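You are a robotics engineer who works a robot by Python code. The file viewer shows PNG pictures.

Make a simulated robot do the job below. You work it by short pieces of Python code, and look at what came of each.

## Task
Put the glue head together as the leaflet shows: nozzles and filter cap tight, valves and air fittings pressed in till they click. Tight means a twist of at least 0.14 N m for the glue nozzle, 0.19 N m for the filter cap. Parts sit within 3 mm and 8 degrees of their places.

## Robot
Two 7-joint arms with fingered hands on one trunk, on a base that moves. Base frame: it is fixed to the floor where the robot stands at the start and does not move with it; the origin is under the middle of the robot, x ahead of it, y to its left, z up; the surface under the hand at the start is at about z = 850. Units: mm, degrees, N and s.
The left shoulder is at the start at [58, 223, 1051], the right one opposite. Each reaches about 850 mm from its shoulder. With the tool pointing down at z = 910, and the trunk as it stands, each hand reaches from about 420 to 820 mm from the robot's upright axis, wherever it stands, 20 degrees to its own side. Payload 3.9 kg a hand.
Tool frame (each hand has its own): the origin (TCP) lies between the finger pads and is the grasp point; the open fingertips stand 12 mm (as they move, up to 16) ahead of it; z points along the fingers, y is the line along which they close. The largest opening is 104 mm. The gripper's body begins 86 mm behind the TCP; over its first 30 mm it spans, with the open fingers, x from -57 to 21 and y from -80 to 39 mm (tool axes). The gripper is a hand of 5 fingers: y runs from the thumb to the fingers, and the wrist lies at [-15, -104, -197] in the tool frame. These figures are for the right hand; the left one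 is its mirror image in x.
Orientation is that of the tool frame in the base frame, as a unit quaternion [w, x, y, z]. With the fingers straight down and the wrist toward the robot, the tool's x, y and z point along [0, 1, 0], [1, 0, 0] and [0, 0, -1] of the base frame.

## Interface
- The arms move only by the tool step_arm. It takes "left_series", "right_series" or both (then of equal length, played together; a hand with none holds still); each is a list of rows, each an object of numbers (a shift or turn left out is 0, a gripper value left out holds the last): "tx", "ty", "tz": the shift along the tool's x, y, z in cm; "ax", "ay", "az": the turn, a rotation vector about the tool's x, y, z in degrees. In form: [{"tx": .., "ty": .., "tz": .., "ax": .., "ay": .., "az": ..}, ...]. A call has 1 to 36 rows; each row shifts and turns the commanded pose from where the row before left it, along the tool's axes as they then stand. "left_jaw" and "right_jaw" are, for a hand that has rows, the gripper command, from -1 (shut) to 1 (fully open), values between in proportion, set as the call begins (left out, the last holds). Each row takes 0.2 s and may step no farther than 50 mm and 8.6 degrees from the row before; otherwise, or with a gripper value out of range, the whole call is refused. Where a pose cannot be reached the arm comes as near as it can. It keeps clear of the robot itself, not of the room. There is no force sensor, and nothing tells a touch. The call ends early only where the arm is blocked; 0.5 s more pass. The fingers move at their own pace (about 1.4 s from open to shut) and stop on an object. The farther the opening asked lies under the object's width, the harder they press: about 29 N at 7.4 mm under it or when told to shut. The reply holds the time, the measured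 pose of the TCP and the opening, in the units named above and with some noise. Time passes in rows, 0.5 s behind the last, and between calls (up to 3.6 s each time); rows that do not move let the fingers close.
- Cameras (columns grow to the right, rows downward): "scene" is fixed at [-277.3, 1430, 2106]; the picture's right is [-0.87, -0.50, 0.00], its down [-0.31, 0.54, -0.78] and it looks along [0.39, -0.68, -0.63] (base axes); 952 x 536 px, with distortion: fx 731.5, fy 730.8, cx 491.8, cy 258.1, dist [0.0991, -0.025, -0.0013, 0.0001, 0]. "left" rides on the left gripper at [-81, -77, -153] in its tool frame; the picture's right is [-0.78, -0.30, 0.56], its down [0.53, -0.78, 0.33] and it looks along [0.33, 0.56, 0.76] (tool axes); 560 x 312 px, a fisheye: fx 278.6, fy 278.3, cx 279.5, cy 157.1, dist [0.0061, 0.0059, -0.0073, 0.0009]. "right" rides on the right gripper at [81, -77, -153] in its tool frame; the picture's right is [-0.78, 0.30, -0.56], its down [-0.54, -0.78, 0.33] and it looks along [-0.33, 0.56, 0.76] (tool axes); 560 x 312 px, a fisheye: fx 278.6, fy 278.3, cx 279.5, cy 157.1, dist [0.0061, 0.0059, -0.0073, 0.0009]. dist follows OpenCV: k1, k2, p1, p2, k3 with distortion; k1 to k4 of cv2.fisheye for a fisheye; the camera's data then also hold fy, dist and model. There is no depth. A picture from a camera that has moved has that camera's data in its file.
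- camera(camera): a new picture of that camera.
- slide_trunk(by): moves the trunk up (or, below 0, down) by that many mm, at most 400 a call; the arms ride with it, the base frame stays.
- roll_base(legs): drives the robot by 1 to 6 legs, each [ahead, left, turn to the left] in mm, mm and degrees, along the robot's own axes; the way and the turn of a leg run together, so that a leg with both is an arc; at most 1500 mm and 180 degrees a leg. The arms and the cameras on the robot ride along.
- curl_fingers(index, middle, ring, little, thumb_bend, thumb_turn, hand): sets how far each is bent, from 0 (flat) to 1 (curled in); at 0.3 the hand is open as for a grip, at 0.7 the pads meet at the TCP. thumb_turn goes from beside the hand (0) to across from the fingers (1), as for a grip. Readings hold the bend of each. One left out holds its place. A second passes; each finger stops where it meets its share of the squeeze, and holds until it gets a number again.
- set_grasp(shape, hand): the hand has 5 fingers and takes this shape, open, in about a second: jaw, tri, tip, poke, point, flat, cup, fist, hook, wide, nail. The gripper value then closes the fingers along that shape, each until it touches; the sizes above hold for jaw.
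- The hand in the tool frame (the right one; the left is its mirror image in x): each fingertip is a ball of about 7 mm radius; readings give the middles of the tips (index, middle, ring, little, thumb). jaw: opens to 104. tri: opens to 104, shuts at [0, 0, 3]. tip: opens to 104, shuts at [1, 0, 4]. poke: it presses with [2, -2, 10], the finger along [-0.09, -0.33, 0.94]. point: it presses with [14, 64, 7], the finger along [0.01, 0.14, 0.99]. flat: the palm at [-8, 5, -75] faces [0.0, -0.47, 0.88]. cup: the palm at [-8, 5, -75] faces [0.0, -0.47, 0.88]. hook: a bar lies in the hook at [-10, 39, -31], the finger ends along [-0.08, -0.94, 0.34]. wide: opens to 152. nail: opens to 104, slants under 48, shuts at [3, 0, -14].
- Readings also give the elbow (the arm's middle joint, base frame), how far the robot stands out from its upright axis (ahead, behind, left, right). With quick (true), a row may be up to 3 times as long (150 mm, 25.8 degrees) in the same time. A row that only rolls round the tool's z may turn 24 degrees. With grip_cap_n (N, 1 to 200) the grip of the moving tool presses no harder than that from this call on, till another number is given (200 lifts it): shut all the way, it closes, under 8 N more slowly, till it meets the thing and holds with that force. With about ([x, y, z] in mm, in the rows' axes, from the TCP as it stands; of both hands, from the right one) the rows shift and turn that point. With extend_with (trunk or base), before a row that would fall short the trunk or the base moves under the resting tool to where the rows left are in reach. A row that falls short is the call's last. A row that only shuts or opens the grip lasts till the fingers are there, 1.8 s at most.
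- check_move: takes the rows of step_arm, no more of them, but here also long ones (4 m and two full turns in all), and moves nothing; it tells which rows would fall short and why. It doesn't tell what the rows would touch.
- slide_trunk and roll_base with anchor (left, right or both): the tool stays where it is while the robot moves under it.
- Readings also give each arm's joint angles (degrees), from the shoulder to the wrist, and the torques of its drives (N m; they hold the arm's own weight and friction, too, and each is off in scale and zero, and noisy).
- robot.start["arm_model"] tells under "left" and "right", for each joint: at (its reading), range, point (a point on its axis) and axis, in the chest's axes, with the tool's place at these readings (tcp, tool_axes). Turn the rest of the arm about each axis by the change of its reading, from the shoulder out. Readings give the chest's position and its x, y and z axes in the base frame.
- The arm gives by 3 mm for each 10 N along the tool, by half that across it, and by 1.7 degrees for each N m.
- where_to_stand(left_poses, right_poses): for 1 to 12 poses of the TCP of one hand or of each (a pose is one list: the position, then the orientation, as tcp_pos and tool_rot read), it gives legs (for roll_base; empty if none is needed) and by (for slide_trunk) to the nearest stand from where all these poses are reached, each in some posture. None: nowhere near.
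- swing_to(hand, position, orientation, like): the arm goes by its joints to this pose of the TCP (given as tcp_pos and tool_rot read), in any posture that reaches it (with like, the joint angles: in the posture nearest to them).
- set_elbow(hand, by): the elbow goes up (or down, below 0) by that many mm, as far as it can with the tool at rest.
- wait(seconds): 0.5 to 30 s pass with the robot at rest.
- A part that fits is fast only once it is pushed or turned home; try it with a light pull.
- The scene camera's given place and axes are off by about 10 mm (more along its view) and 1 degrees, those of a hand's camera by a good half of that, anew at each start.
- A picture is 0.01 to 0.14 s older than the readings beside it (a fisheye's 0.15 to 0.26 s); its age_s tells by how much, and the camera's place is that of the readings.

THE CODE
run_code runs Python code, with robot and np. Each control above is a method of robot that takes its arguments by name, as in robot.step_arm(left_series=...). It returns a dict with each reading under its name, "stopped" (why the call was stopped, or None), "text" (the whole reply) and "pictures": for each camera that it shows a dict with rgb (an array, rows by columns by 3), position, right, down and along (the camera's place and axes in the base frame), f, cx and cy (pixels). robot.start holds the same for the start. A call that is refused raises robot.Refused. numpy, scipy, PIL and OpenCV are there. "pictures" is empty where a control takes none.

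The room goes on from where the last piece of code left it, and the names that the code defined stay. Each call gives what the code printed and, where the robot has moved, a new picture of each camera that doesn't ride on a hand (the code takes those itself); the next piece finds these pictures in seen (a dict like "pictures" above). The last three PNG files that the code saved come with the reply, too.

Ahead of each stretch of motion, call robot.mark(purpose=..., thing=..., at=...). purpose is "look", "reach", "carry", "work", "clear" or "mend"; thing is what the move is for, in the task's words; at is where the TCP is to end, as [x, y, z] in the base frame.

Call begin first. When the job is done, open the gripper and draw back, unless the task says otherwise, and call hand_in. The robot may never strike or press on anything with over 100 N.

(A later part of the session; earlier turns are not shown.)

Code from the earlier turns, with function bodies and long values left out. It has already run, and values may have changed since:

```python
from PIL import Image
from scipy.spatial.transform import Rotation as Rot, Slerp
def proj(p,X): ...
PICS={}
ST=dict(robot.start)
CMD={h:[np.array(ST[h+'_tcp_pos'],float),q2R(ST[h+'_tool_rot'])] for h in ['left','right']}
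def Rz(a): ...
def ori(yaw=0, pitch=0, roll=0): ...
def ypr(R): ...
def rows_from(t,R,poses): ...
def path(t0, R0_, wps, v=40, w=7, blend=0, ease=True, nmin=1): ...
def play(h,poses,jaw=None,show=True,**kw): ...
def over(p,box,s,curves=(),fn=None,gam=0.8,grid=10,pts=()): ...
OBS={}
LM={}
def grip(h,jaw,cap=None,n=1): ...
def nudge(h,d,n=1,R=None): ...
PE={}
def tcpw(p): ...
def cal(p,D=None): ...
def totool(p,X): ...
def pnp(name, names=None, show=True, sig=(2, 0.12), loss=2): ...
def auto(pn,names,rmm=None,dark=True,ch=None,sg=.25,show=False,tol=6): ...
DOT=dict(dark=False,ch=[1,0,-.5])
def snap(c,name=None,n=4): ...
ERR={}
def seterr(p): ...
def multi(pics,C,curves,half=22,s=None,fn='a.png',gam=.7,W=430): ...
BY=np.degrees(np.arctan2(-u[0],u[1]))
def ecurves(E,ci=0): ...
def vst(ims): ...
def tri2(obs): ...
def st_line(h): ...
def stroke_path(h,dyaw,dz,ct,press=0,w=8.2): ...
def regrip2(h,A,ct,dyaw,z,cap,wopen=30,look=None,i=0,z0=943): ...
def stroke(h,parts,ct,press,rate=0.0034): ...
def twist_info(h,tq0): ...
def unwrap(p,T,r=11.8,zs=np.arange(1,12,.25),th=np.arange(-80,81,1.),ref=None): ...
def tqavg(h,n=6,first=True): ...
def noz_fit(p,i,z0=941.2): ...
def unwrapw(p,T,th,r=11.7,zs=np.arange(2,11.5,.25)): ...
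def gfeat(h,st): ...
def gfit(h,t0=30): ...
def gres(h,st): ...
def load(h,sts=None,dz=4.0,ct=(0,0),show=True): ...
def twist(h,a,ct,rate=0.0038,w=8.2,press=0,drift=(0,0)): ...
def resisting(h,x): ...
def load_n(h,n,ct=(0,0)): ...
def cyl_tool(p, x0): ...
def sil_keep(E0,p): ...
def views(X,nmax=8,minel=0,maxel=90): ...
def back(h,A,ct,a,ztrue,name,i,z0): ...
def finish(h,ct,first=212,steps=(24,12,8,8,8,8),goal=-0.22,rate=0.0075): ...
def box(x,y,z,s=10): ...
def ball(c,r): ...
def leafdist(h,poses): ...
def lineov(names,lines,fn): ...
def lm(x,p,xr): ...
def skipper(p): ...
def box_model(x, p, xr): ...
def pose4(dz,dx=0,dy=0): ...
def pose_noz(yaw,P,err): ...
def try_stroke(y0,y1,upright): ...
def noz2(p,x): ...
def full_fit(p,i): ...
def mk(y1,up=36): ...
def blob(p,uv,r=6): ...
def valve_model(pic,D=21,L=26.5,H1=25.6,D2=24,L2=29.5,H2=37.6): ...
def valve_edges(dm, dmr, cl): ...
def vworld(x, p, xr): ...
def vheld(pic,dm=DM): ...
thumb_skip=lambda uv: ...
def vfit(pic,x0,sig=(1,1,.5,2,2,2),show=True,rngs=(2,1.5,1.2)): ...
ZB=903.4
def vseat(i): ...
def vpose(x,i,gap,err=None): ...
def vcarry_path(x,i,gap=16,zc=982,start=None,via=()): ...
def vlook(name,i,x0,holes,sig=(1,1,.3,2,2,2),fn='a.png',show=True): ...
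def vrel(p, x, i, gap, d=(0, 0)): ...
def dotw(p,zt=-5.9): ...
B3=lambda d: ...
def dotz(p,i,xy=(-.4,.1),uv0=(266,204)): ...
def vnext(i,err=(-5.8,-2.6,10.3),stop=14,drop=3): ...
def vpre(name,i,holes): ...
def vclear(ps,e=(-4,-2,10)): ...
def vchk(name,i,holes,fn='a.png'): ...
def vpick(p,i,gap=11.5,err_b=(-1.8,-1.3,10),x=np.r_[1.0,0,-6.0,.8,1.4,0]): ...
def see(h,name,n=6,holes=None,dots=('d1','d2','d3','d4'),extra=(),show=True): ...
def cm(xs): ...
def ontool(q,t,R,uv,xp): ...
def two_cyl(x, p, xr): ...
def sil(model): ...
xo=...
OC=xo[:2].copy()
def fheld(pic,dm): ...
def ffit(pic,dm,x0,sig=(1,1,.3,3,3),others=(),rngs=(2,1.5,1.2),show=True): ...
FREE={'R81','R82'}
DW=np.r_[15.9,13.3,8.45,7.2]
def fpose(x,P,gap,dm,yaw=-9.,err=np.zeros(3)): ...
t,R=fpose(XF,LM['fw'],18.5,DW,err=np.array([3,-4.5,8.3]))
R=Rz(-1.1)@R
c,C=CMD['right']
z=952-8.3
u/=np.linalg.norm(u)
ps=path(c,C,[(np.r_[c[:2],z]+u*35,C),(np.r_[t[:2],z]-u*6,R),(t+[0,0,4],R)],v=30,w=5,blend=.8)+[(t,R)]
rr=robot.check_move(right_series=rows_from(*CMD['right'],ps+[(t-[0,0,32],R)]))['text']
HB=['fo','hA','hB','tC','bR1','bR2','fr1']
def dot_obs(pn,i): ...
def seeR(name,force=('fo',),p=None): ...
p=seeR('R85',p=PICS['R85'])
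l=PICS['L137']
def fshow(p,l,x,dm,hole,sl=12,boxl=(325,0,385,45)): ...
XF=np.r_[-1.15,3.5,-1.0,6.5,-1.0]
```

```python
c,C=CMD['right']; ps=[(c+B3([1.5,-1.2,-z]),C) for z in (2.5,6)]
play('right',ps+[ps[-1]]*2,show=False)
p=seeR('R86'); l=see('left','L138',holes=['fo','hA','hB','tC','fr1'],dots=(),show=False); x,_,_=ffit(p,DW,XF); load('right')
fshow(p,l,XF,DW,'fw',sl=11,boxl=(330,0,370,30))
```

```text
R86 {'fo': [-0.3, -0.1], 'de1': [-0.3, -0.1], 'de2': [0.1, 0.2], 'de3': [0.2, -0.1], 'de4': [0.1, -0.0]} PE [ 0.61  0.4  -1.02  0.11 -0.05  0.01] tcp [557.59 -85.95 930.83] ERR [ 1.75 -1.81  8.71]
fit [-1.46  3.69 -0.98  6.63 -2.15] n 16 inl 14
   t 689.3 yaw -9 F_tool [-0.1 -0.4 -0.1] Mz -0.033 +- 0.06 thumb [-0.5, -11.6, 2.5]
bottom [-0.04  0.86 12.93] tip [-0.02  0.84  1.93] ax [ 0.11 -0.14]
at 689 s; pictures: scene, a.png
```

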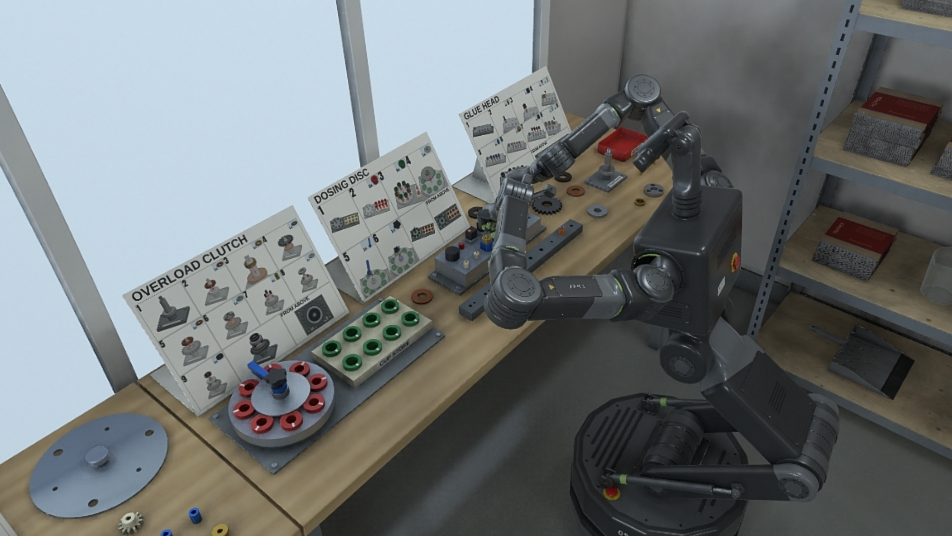

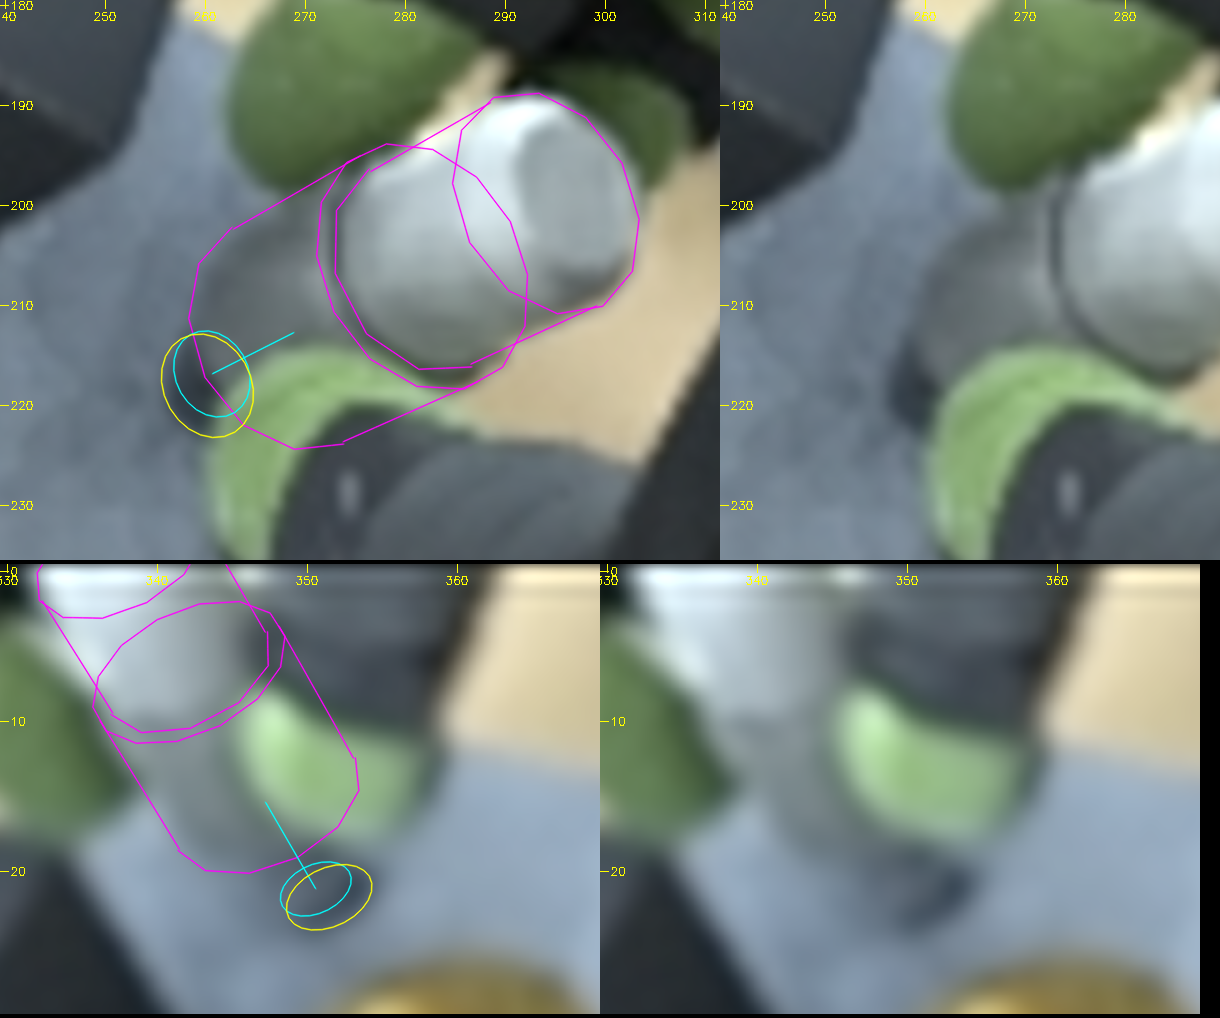

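```python
c,C=CMD['right']; ps=[(c+B3([0,-.6,-z]),C) for z in (1.5,4.2,7)]
play('right',ps+[ps[-1]]*2,show=False)
def fchk(n,nl,dm,hole,boxl,force=('fo',),holesl=('fo','hA','hB','tC','fr1')):
    p=seeR(n,force); l=see('left',nl,holes=list(holesl),dots=(),show=False); x,_,_=ffit(p,dm,XF,sig=(1,1,.5,3,3)); load('right'); st_line('right')
    fshow(p,l,x,dm,hole,sl=11,boxl=boxl); return p,l,x
p,l,x=fchk('R87','L139',DW,'fw',(330,0,370,30))
```

```text
R87 {'fo': [-0.3, -0.1], 'de1': [-0.3, -0.1], 'de2': [0.1, 0.2], 'de3': [0.2, -0.1], 'de4': [0.2, 0.0]} PE [ 0.22 -0.47 -1.46  0.1  -0.06  0.03] tcp [558.11 -87.06 924.15] ERR [ 2.36 -2.33  9.02]
fit [-1.74  3.19 -0.99  6.5  -3.78] n 15 inl 12
   t 690.4 yaw -9 F_tool [ 0.1 -0.1 -0.2] Mz 0.044 +- 0.06 thumb [-1.1, -11.9, 2.5]
[690.4] yaw -10 lag 1.09 err [ 1.8 -1.6  9.7] w 12.6 tips [[8.3, 12.0, 3.5], [-10.2, 12.3, 2.8], [-1.1, -11.9, 2.5]] tq [15.61, -1.17, 5.75, -2.97, -0.79, -0.08, 0.01] None
bottom [ 0.35 -1.54  6.21] tip [ 0.37 -2.1  -4.78] ax [ 0.12 -2.96]
at 690 s; pictures: scene, a.png
```

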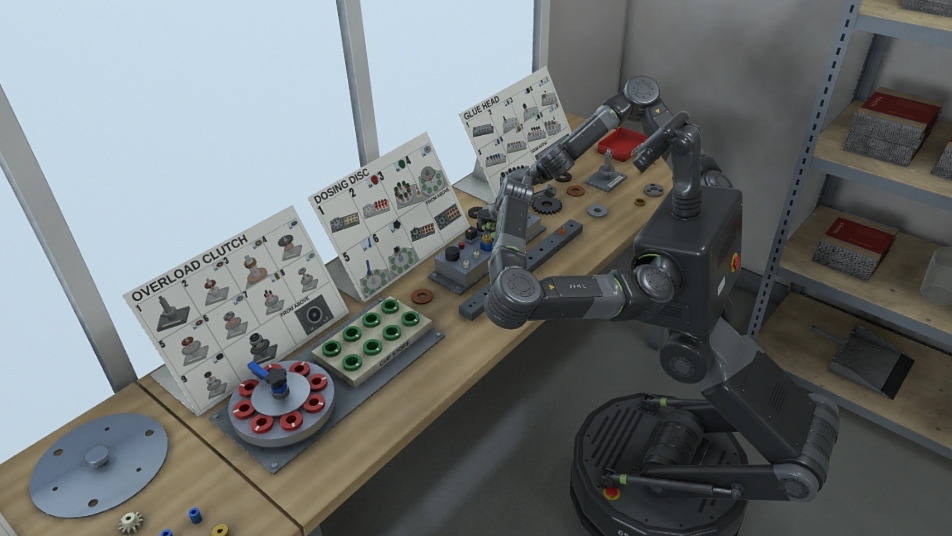

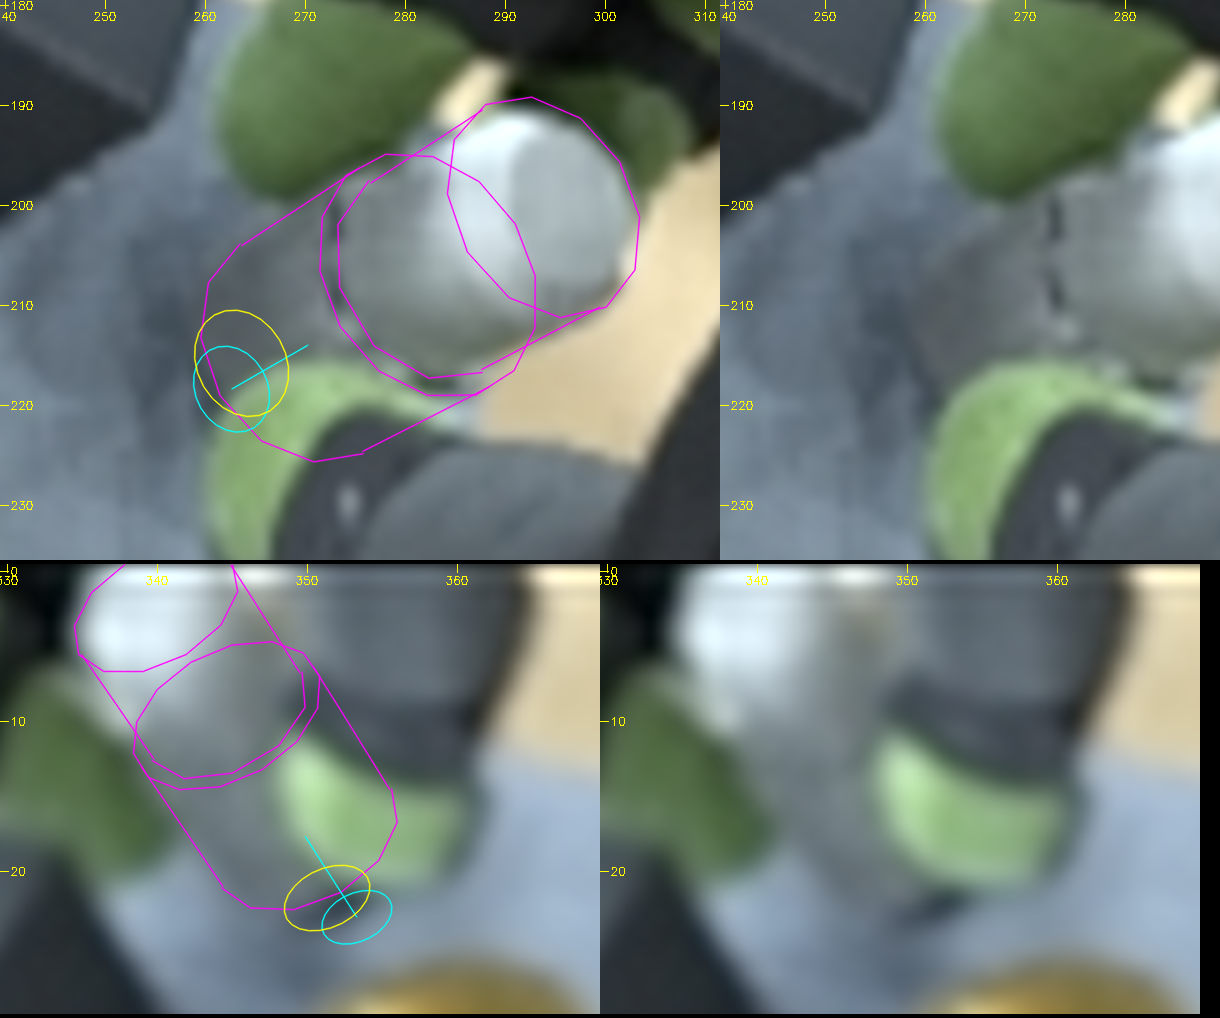

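```python
robot.mark(purpose='work',thing='white air fitting',at=[558,-87,917])
c,C=CMD['right']; ps=[(c+B3([0,.3,-z]),C) for z in (3,6,9)]
play('right',ps+[ps[-1]]*2,show=False)
def fworld(p,l,dm,hole,gap,boxl):
    P=LM[hole]; H1,H2,r1,r2=dm; xx=np.r_[P[:2],P[2]+gap,P[2]+gap+H1,P[2]+gap+H1+H2,r1,r2]
    w=boxl[2]-boxl[0]; a=[over(cal(p),(250,180,312,232),9,curves=cu) for cu in (ecurves(two_cyl(xx,cal(p),xx)),[])]
    b=[over(cal(l),boxl,560//w,curves=cu) for cu in (ecurves(two_cyl(xx,cal(l),xx)),[])]
    Image.fromarray(vst([np.hstack(a),np.hstack(b)])).save('a.png')
p=seeR('R88'); l=see('left','L140',holes=['fo','hA','hB','tC','fr1'],dots=(),show=False); load('right'); st_line('right')
m,pts=fheld(p,DW); g=pts(XF)[2][2]-ZB; print('gap without slip',g)
fworld(p,l,DW,'fw',g,(330,0,370,30))
```

```text
R88 {'fo': [-0.3, -0.0], 'de1': [-0.2, -0.1], 'de2': [0.0, 0.1], 'de3': [0.2, -0.1], 'de4': [0.2, 0.1]} PE [-1.17  0.8  -0.13  0.14 -0.06 -0.02] tcp [558.23 -86.84 917.36] ERR [ 2.43 -2.41 11.24]
   t 691.5 yaw -9 F_tool [ 1.6 -0.8  3.9] Mz 0.051 +- 0.06 thumb [-1.8, -10.9, 2.0]
[691.5] yaw -10 lag 1.02 err [ 2.6 -3.  11.8] w 12.7 tips [[8.3, 12.0, 3.5], [-9.1, 11.4, 3.8], [-1.8, -10.9, 2.0]] tq [13.45, -0.67, 5.02, -2.08, -0.25, 0.33, 0.02] None
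gap without slip -0.5491326713254239
at 692 s; pictures: scene, a.png
```

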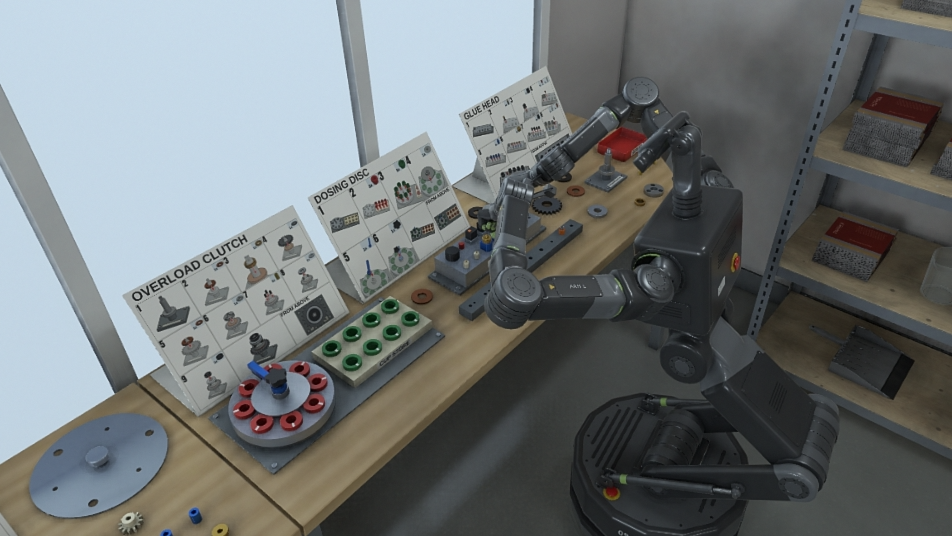

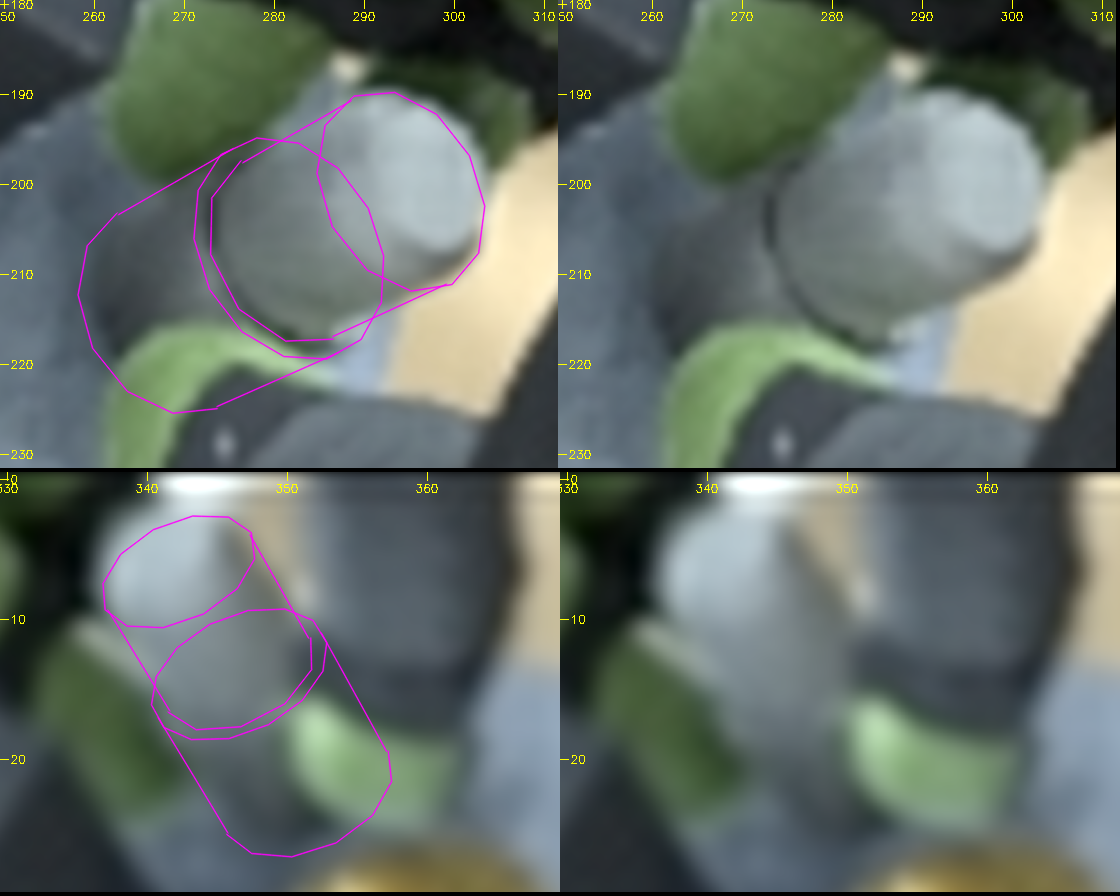

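```python
c,C=CMD['right']; ps=[(c+B3([-.3,-.3,-z]),C) for z in (2.5,5,7)]
play('right',ps+[ps[-1]]*2,show=False)
p=seeR('R89'); l=see('left','L141',holes=['fo','hA','hB','tC','fr1'],dots=(),show=False); load('right'); st_line('right')
m,pts=fheld(p,DW); g=pts(XF)[2][2]-ZB; print('gap without slip',g)
fworld(p,l,DW,'fw',0,(330,0,370,30))
```

```text
R89 {'fo': [-0.3, -0.1], 'de1': [-0.2, -0.1], 'de2': [-0.0, 0.2], 'de3': [0.2, -0.1], 'de4': [0.2, 0.1]} PE [ 0.72 -1.02 -0.03  0.1  -0.06  0.04] tcp [557.62 -87.37 916.42] ERR [ 2.17 -2.69 17.3 ]
   t 692.6 yaw -9 F_tool [ 2.8 -2.  13.2] Mz 0.072 +- 0.06 thumb [-1.8, -10.9, 2.0]
[692.6] yaw -10 lag 0.87 err [ 1.8 -2.3 18.1] w 13.7 tips [[8.9, 12.2, 3.7], [-8.0, 12.8, 2.8], [-1.8, -10.9, 2.0]] tq [8.85, -2.12, 2.36, -0.44, 0.86, 0.68, -0.05] None
gap without slip -1.4911944834442465
at 693 s; pictures: scene, a.png
```

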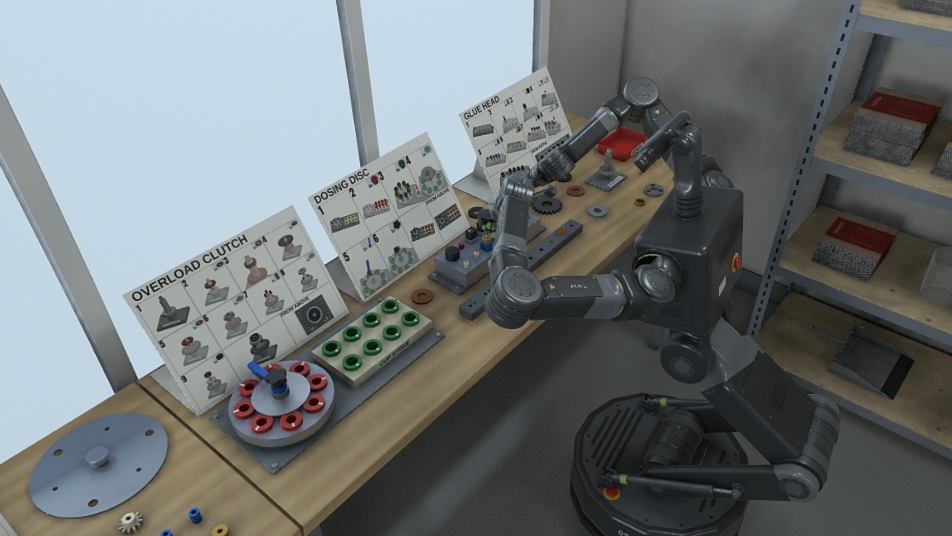

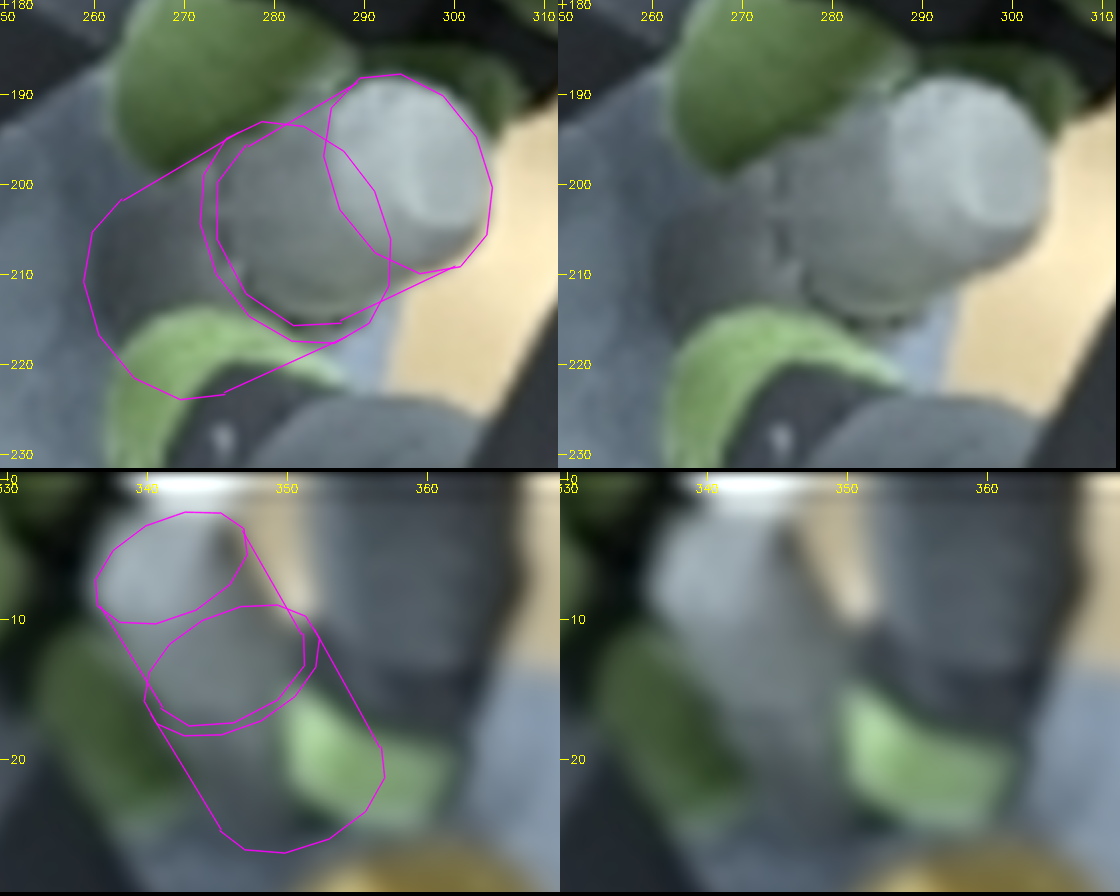

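```python
ps=nudge('right',[0,0,13],3); play('right',ps+[ps[-1]]*2,show=False)
p=seeR('R90'); l=see('left','L142',holes=['fo','hA','hB','tC','fr1'],dots=(),show=False); load('right'); st_line('right')
m,pts=fheld(p,DW); g=pts(XF)[2][2]-ZB; print('gap without slip',g)
fworld(p,l,DW,'fw',0,(330,0,370,30))
```

```text
R90 {'fo': [-0.3, -0.1], 'de1': [-0.2, -0.1], 'de2': [0.0, 0.2], 'de3': [0.2, -0.1], 'de4': [0.1, 0.1]} PE [ 0.69 -0.11 -0.16  0.17 -0.06 -0.04] tcp [558.32 -87.36 917.63] ERR [ 2.87 -2.68  5.5 ]
   t 693.7 yaw -9 F_tool [ 1.5 -1.6 -7.3] Mz -0.057 +- 0.059 thumb [-1.8, -10.9, 2.0]
[693.7] yaw -10 lag 1.02 err [ 1.9 -2.3  6.5] w 12.8 tips [[8.9, 12.2, 3.7], [-8.9, 12.3, 3.4], [-1.8, -10.9, 2.0]] tq [19.19, -0.47, 8.26, -2.53, -1.25, 0.25, 0.2] None
gap without slip -0.3041747004494937
at 694 s; pictures: scene, a.png
```

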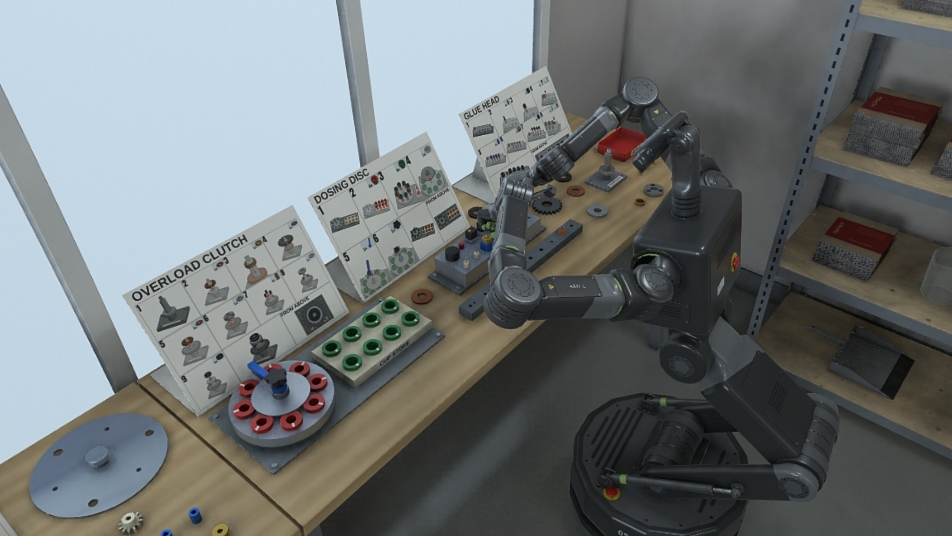

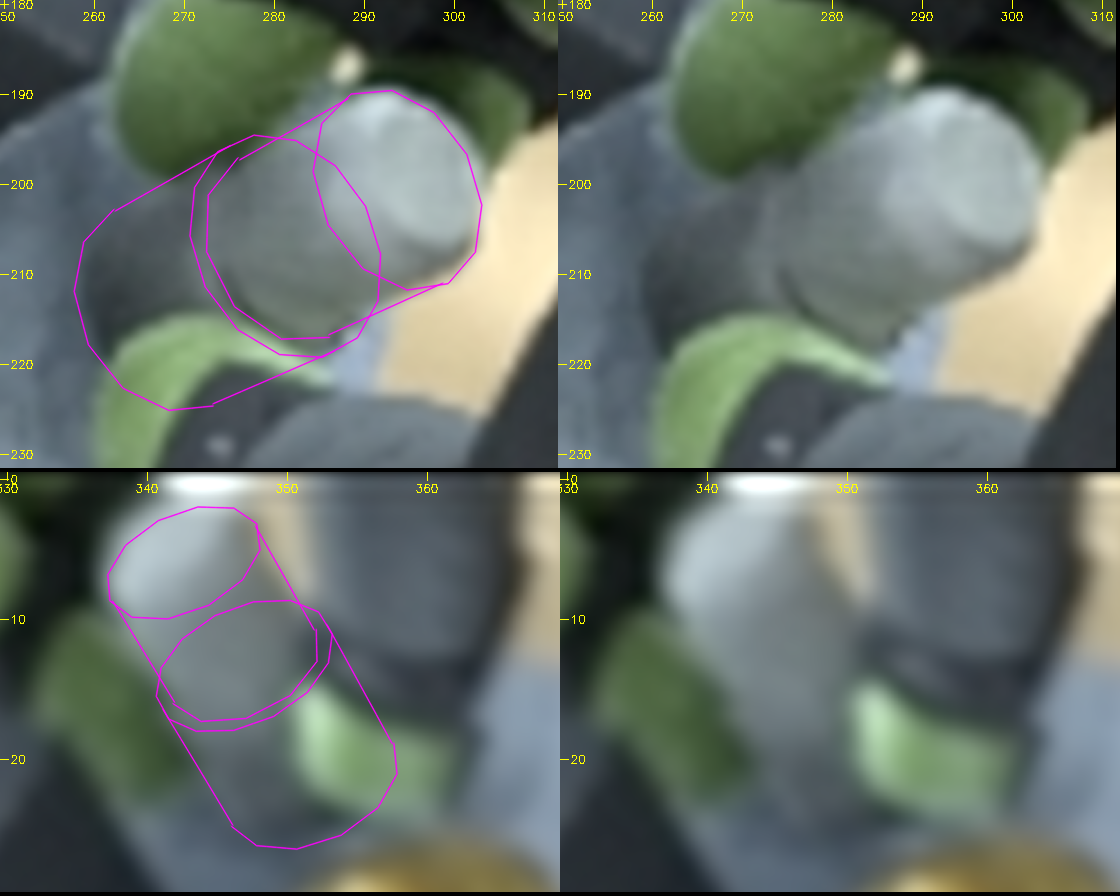

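```python
h='right'; c,C=CMD[h]
robot.mark(purpose='clear',thing='white air fitting',at=[558,-87,958])
play(h,[(c-[0,0,3],C)]*2,jaw=31/52-1,show=False); print(ST['right_width'])
c,C=CMD[h]; e=np.array([3.5,-5.3,8.8]); R=ori(-10.1); CT=np.array([-.6,2.4,0])
t=np.r_[OC,903]-R@CT-e
robot.mark(purpose='reach',thing='orange air fitting',at=np.r_[OC,890].round().tolist())
ps=[(c+[0,0,z],C) for z in (3,11,23)]
ps+=path(*ps[-1],[(np.r_[c[:2],951],C),(np.r_[t[:2]+(c-t)[:2]*.18,945],R),(t+[0,0,20],R),(t+[0,0,6],R)],v=30,w=6,blend=.6)+[(t,R)]
rr=robot.check_move(right_series=rows_from(*CMD[h],ps+[(t-[0,0,14],R)]))['text']; print(rr.split('\n')[0])
if rr.startswith('every'):
    play(h,ps+[ps[-1]]*2)
    HR=['fo','hA','hB','tC','bR1','bR2']
    p=see('right','R91',holes=HR,dots=()); print('orange body top in tool',totool(p,np.r_[OC,890.5]))
    multi([p],np.r_[OC,888],lambda q:ecurves(two_cyl(xo,q,xo)),half=30,fn='a.png',W=600)
    over(cal(p),(0,0,560,312),2,fn='b.png',grid=40)
    l=see('left','L143',holes=['fo','hA','hB','tC'],dots=(),show=False); over(cal(l),(300,0,420,75),8,fn='c.png')
```

```text
22.4
every row is in reach
[697.7] right tcp [403.5 -92.3 903.3] ypr [-9.08  0.16  0.01] err [ 0.29 -4.23  9.1 ] rerr [-0.01 -0.16  1.02] w 32.0 stopped None
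    q [136.2, 30.3, -113.4, 135.3, 74.0, -79.2, 114.5] tq [12.13, -1.45, 4.33, -2.4, -0.67, -0.36, 0.09]
R91 {'fo': [-0.4, -0.2], 'hA': [-0.1, -0.2], 'hB': [0.2, 0.1], 'tC': [0.2, 0.3]} PE [ 0.51 -0.59  0.34  0.01  0.04  0.11] tcp [405.76 -93.88 903.08] ERR [ 2.55 -5.82  8.88]
orange body top in tool [ 0.01  3.22 12.59]
at 698 s; pictures: scene, a.png, b.png, c.png
```

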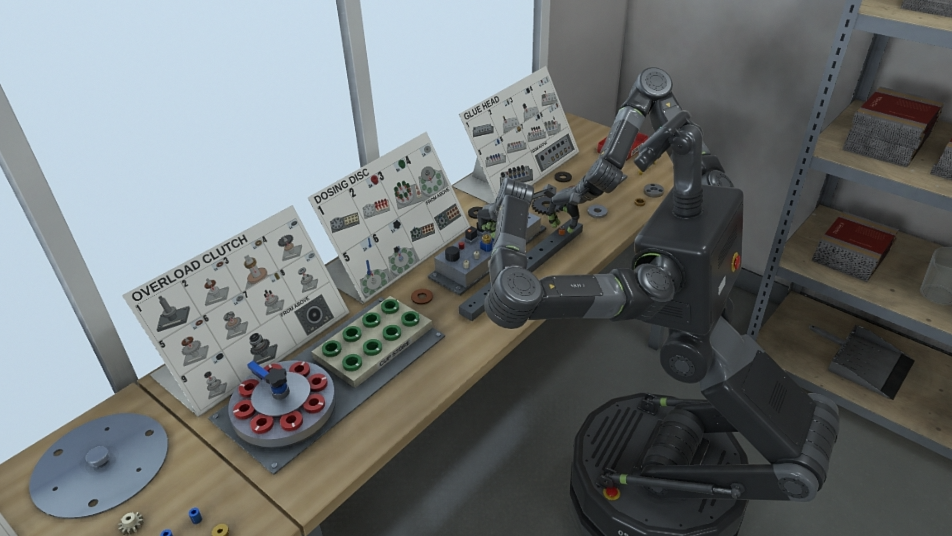

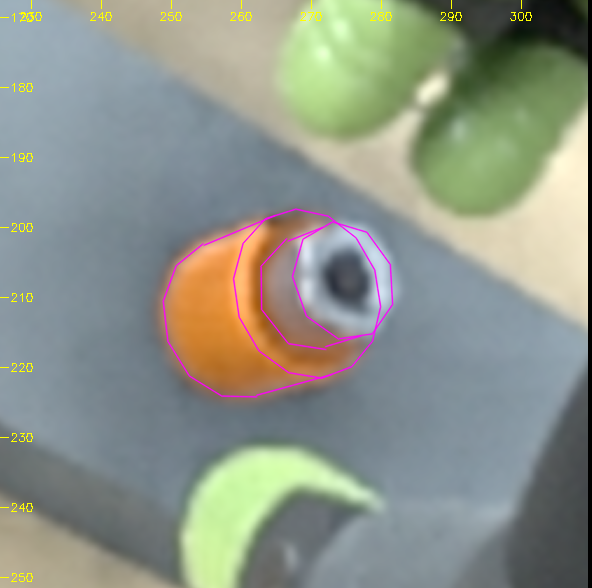

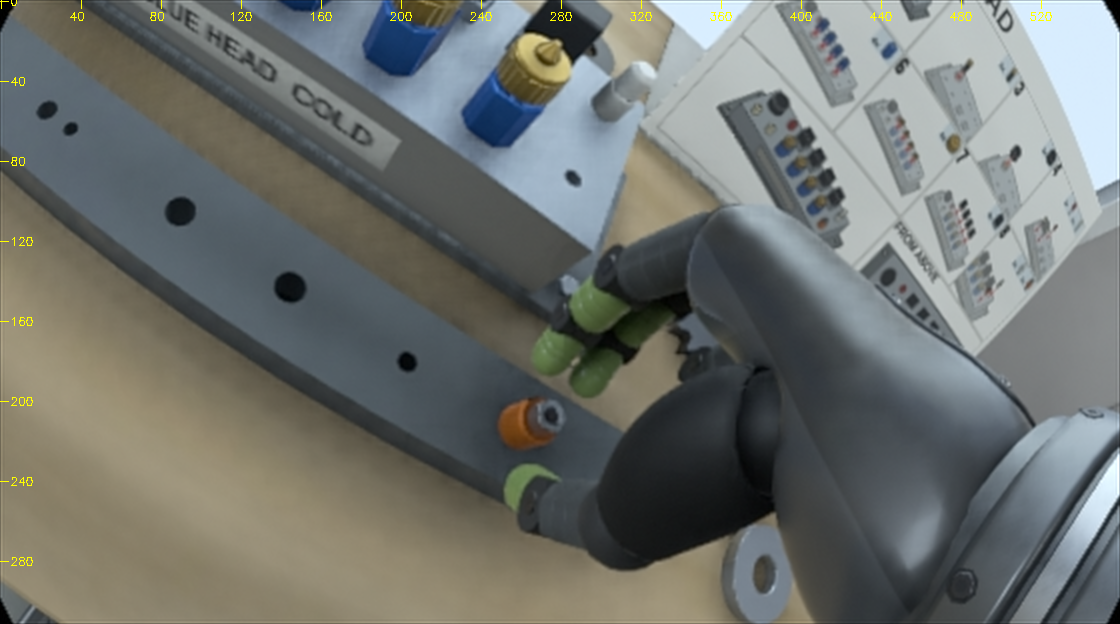

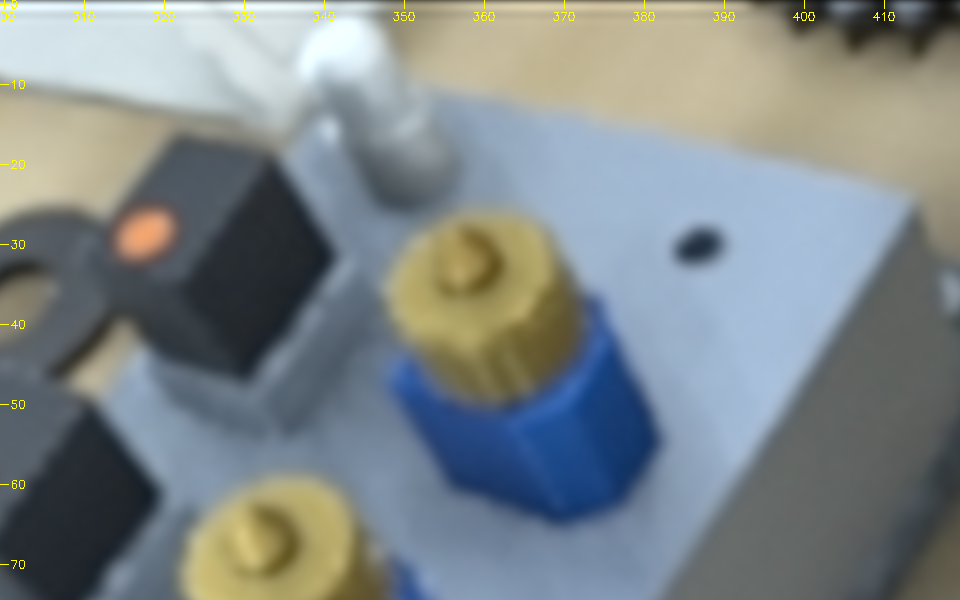

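```python
t,R=tcpw(p); c,C=CMD['right']; cn=c+(np.r_[OC,889.7]-R@np.array([-.5,2.6,0])-t)
ps=path(c,C,[(np.r_[cn[:2],c[2]-6],C),(cn,C)],v=6,blend=.5); play('right',ps+[ps[-1]]*1,show=False)
p0=see('right','R92',holes=HR,dots=()); print('orange body top in tool',totool(p0,np.r_[OC,890.5]))
grip('right',5/52-1,cap=13,n=1)
p=see('right','R93',holes=HR,dots=()); print('orange body top in tool',totool(p,np.r_[OC,890.5])); load('right')
multi([p0,p],np.r_[OC,888],lambda q:ecurves(two_cyl(xo,q,xo)),half=24,fn='a.png',W=560)
l=see('left','L144',holes=['fo','hA','hB','tC'],dots=(),show=False); over(cal(l),(440,15,510,70),12,curves=ecurves(two_cyl(xo,cal(l),xo)),fn='b.png')
```

```text
R92 {'fo': [-0.4, -0.2], 'hA': [-0.0, -0.2], 'hB': [0.2, 0.1], 'tC': [0.2, 0.3]} PE [ 0.65 -0.41  0.69  0.02  0.04  0.12] tcp [406.46 -93.36 890.49] ERR [ 2.52 -5.7   9.67]
orange body top in tool [-0.61  2.64 -0.  ]
[700.2] grip right 15.7 [[8.3, 12.6, 2.7], [-8.5, 12.8, 3.4], [-0.3, -10.0, 2.2]] None
R93 {'fo': [-0.4, -0.2], 'hA': [-0.1, -0.2], 'hB': [0.2, 0.0], 'tC': [0.1, 0.3]} PE [ 0.6  -0.34 -0.45  0.02  0.05  0.11] tcp [406.59 -93.25 889.66] ERR [ 2.66 -5.59  8.84]
orange body top in tool [-0.74  2.53 -0.83]
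   t 700.2 yaw -9 F_tool [ 0.  -0.2  0. ] Mz -0.007 +- 0.054 thumb [-0.3, -10.0, 2.2]
at 700 s; pictures: scene, a.png, b.png
```

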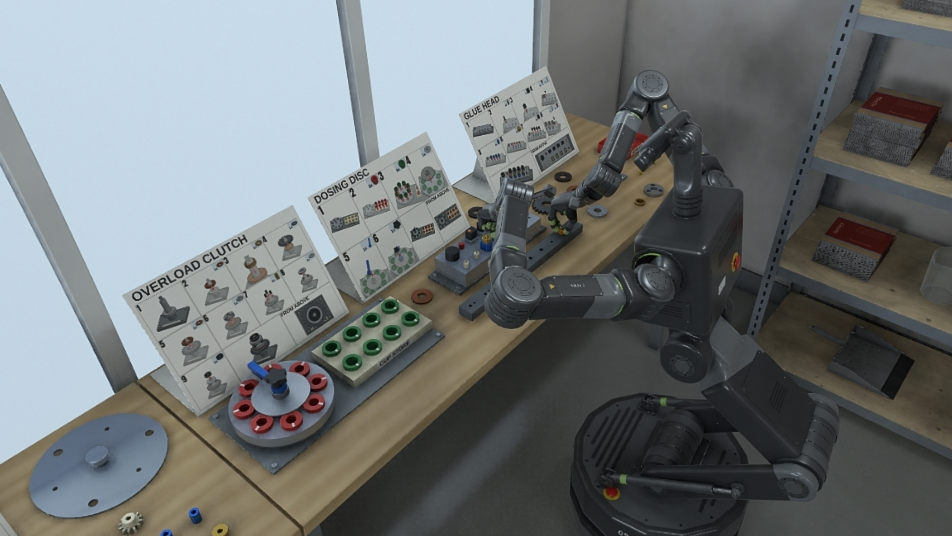

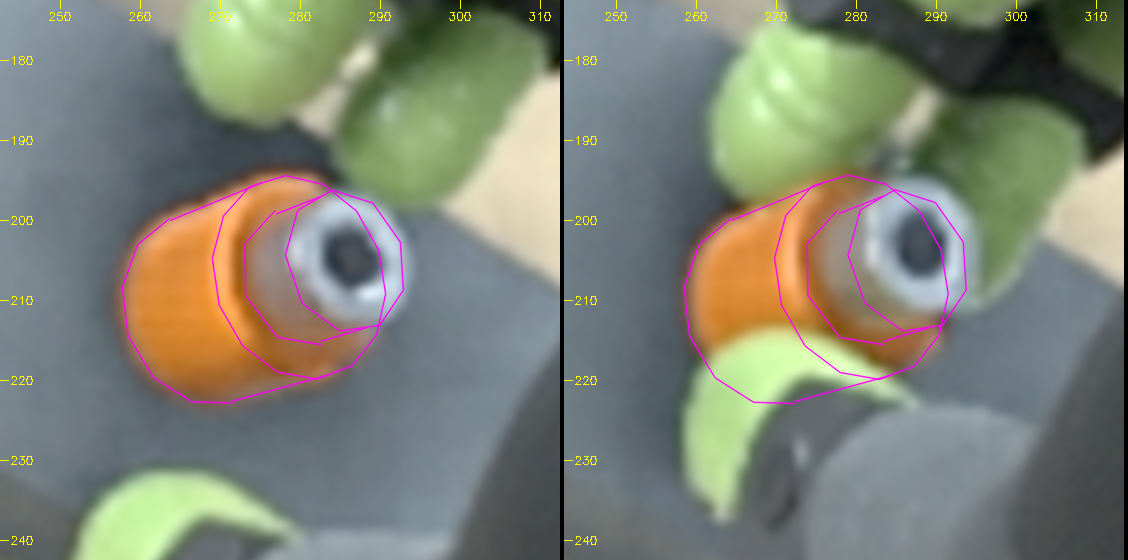

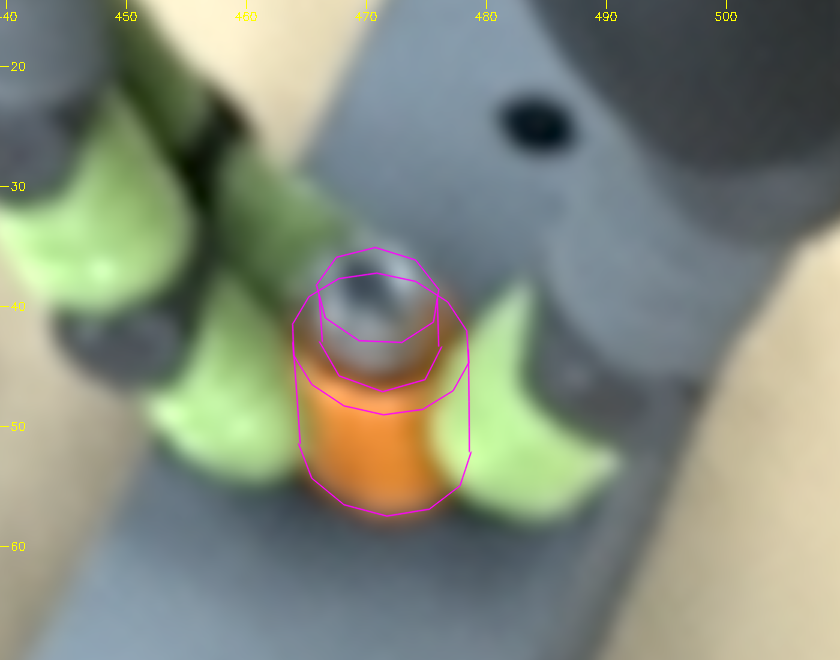

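```python
DO=np.r_[15.5,7.0,8.5,5.7]
XF=np.r_[-.9,3.3,-1.0,3.5,-.3]
robot.mark(purpose='carry',thing='orange air fitting',at=[503,-80,918])
t,R=fpose(XF,LM['fo'],18,DO,err=np.array([2.0,-3.4,8.9])); R=Rz(-1.1)@R
c,C=CMD['right']; z=948-8.9; u=(t-c)*[1,1,0]; u/=np.linalg.norm(u)
ps=[(c+[0,0,k],C) for k in (3,9,18)]
ps+=path(*ps[-1],[(np.r_[c[:2],c[2]+30],C),(np.r_[c[:2],z]+u*30,C),(np.r_[t[:2],z]-u*6,R),(t+[0,0,3],R)],v=25,w=5,blend=.8)+[(t,R)]
rr=robot.check_move(right_series=rows_from(*CMD['right'],ps+[(t-[0,0,30],R)]))['text']; print(rr.split('\n')[0])
if rr.startswith('every'):
    play('right',ps+[ps[-1]]*3)
    p=seeR('R94',force=()); l=see('left','L145',holes=['hA','hB','tC','fr1'],dots=())
    FREE.add('R92'); p2=PICS['R92']; x2,m2,_=ffit(p2,DO,np.r_[totool(p2,np.r_[OC,890.5]),0,0]); print('plumb ref',totool(p2,np.r_[OC,890.5]))
    x,m,pts=ffit(p,DO,XF); fshow(p,l,x,DO,'fo',sl=11,boxl=(365,5,405,40))
    over(cal(p),(0,0,560,312),2,fn='c.png',grid=40)
```

```text
every row is in reach
[703.1] right tcp [503.2 -76.5 936.8] ypr [-9.18  3.79  0.39] err [ 1.87 -1.27 10.01] rerr [ 0.04 -0.3   0.93] w 15.7 stopped None
    q [134.2, 27.6, -113.0, 116.8, 72.9, -75.4, 100.6] tq [15.23, -0.1, 5.43, -2.86, -0.72, -0.21, 0.09]
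R94 {'de2': [0.0, 0.0], 'de3': [0.0, -0.0], 'de4': [-0.0, 0.0]} PE [ 0.88 -0.93 -0.95  0.01  0.   -0.02] tcp [503.64 -78.46 935.96] ERR [ 2.3  -3.24  9.17]
L145 lm ['hA', 'hB', 'tC', 'fr1'] PE [ 0.29 -2.04  0.54 -0.02  0.    0.09] tcp [469.87 138.87 985.78] ERR [-4.13 -2.63 10.78]
fit [-0.61  2.72 -0.1  -1.29 -1.2 ] n 43 inl 41
plumb ref [-0.61  2.64 -0.  ]
fit [-1.34  3.54 -1.    2.91 -3.02] n 14 inl 14
bottom [ 0.73 -0.96 18.31] tip [ 0.89 -1.46  7.32] ax [ 0.82 -2.64]
at 703 s; pictures: scene, a.png, c.png
```

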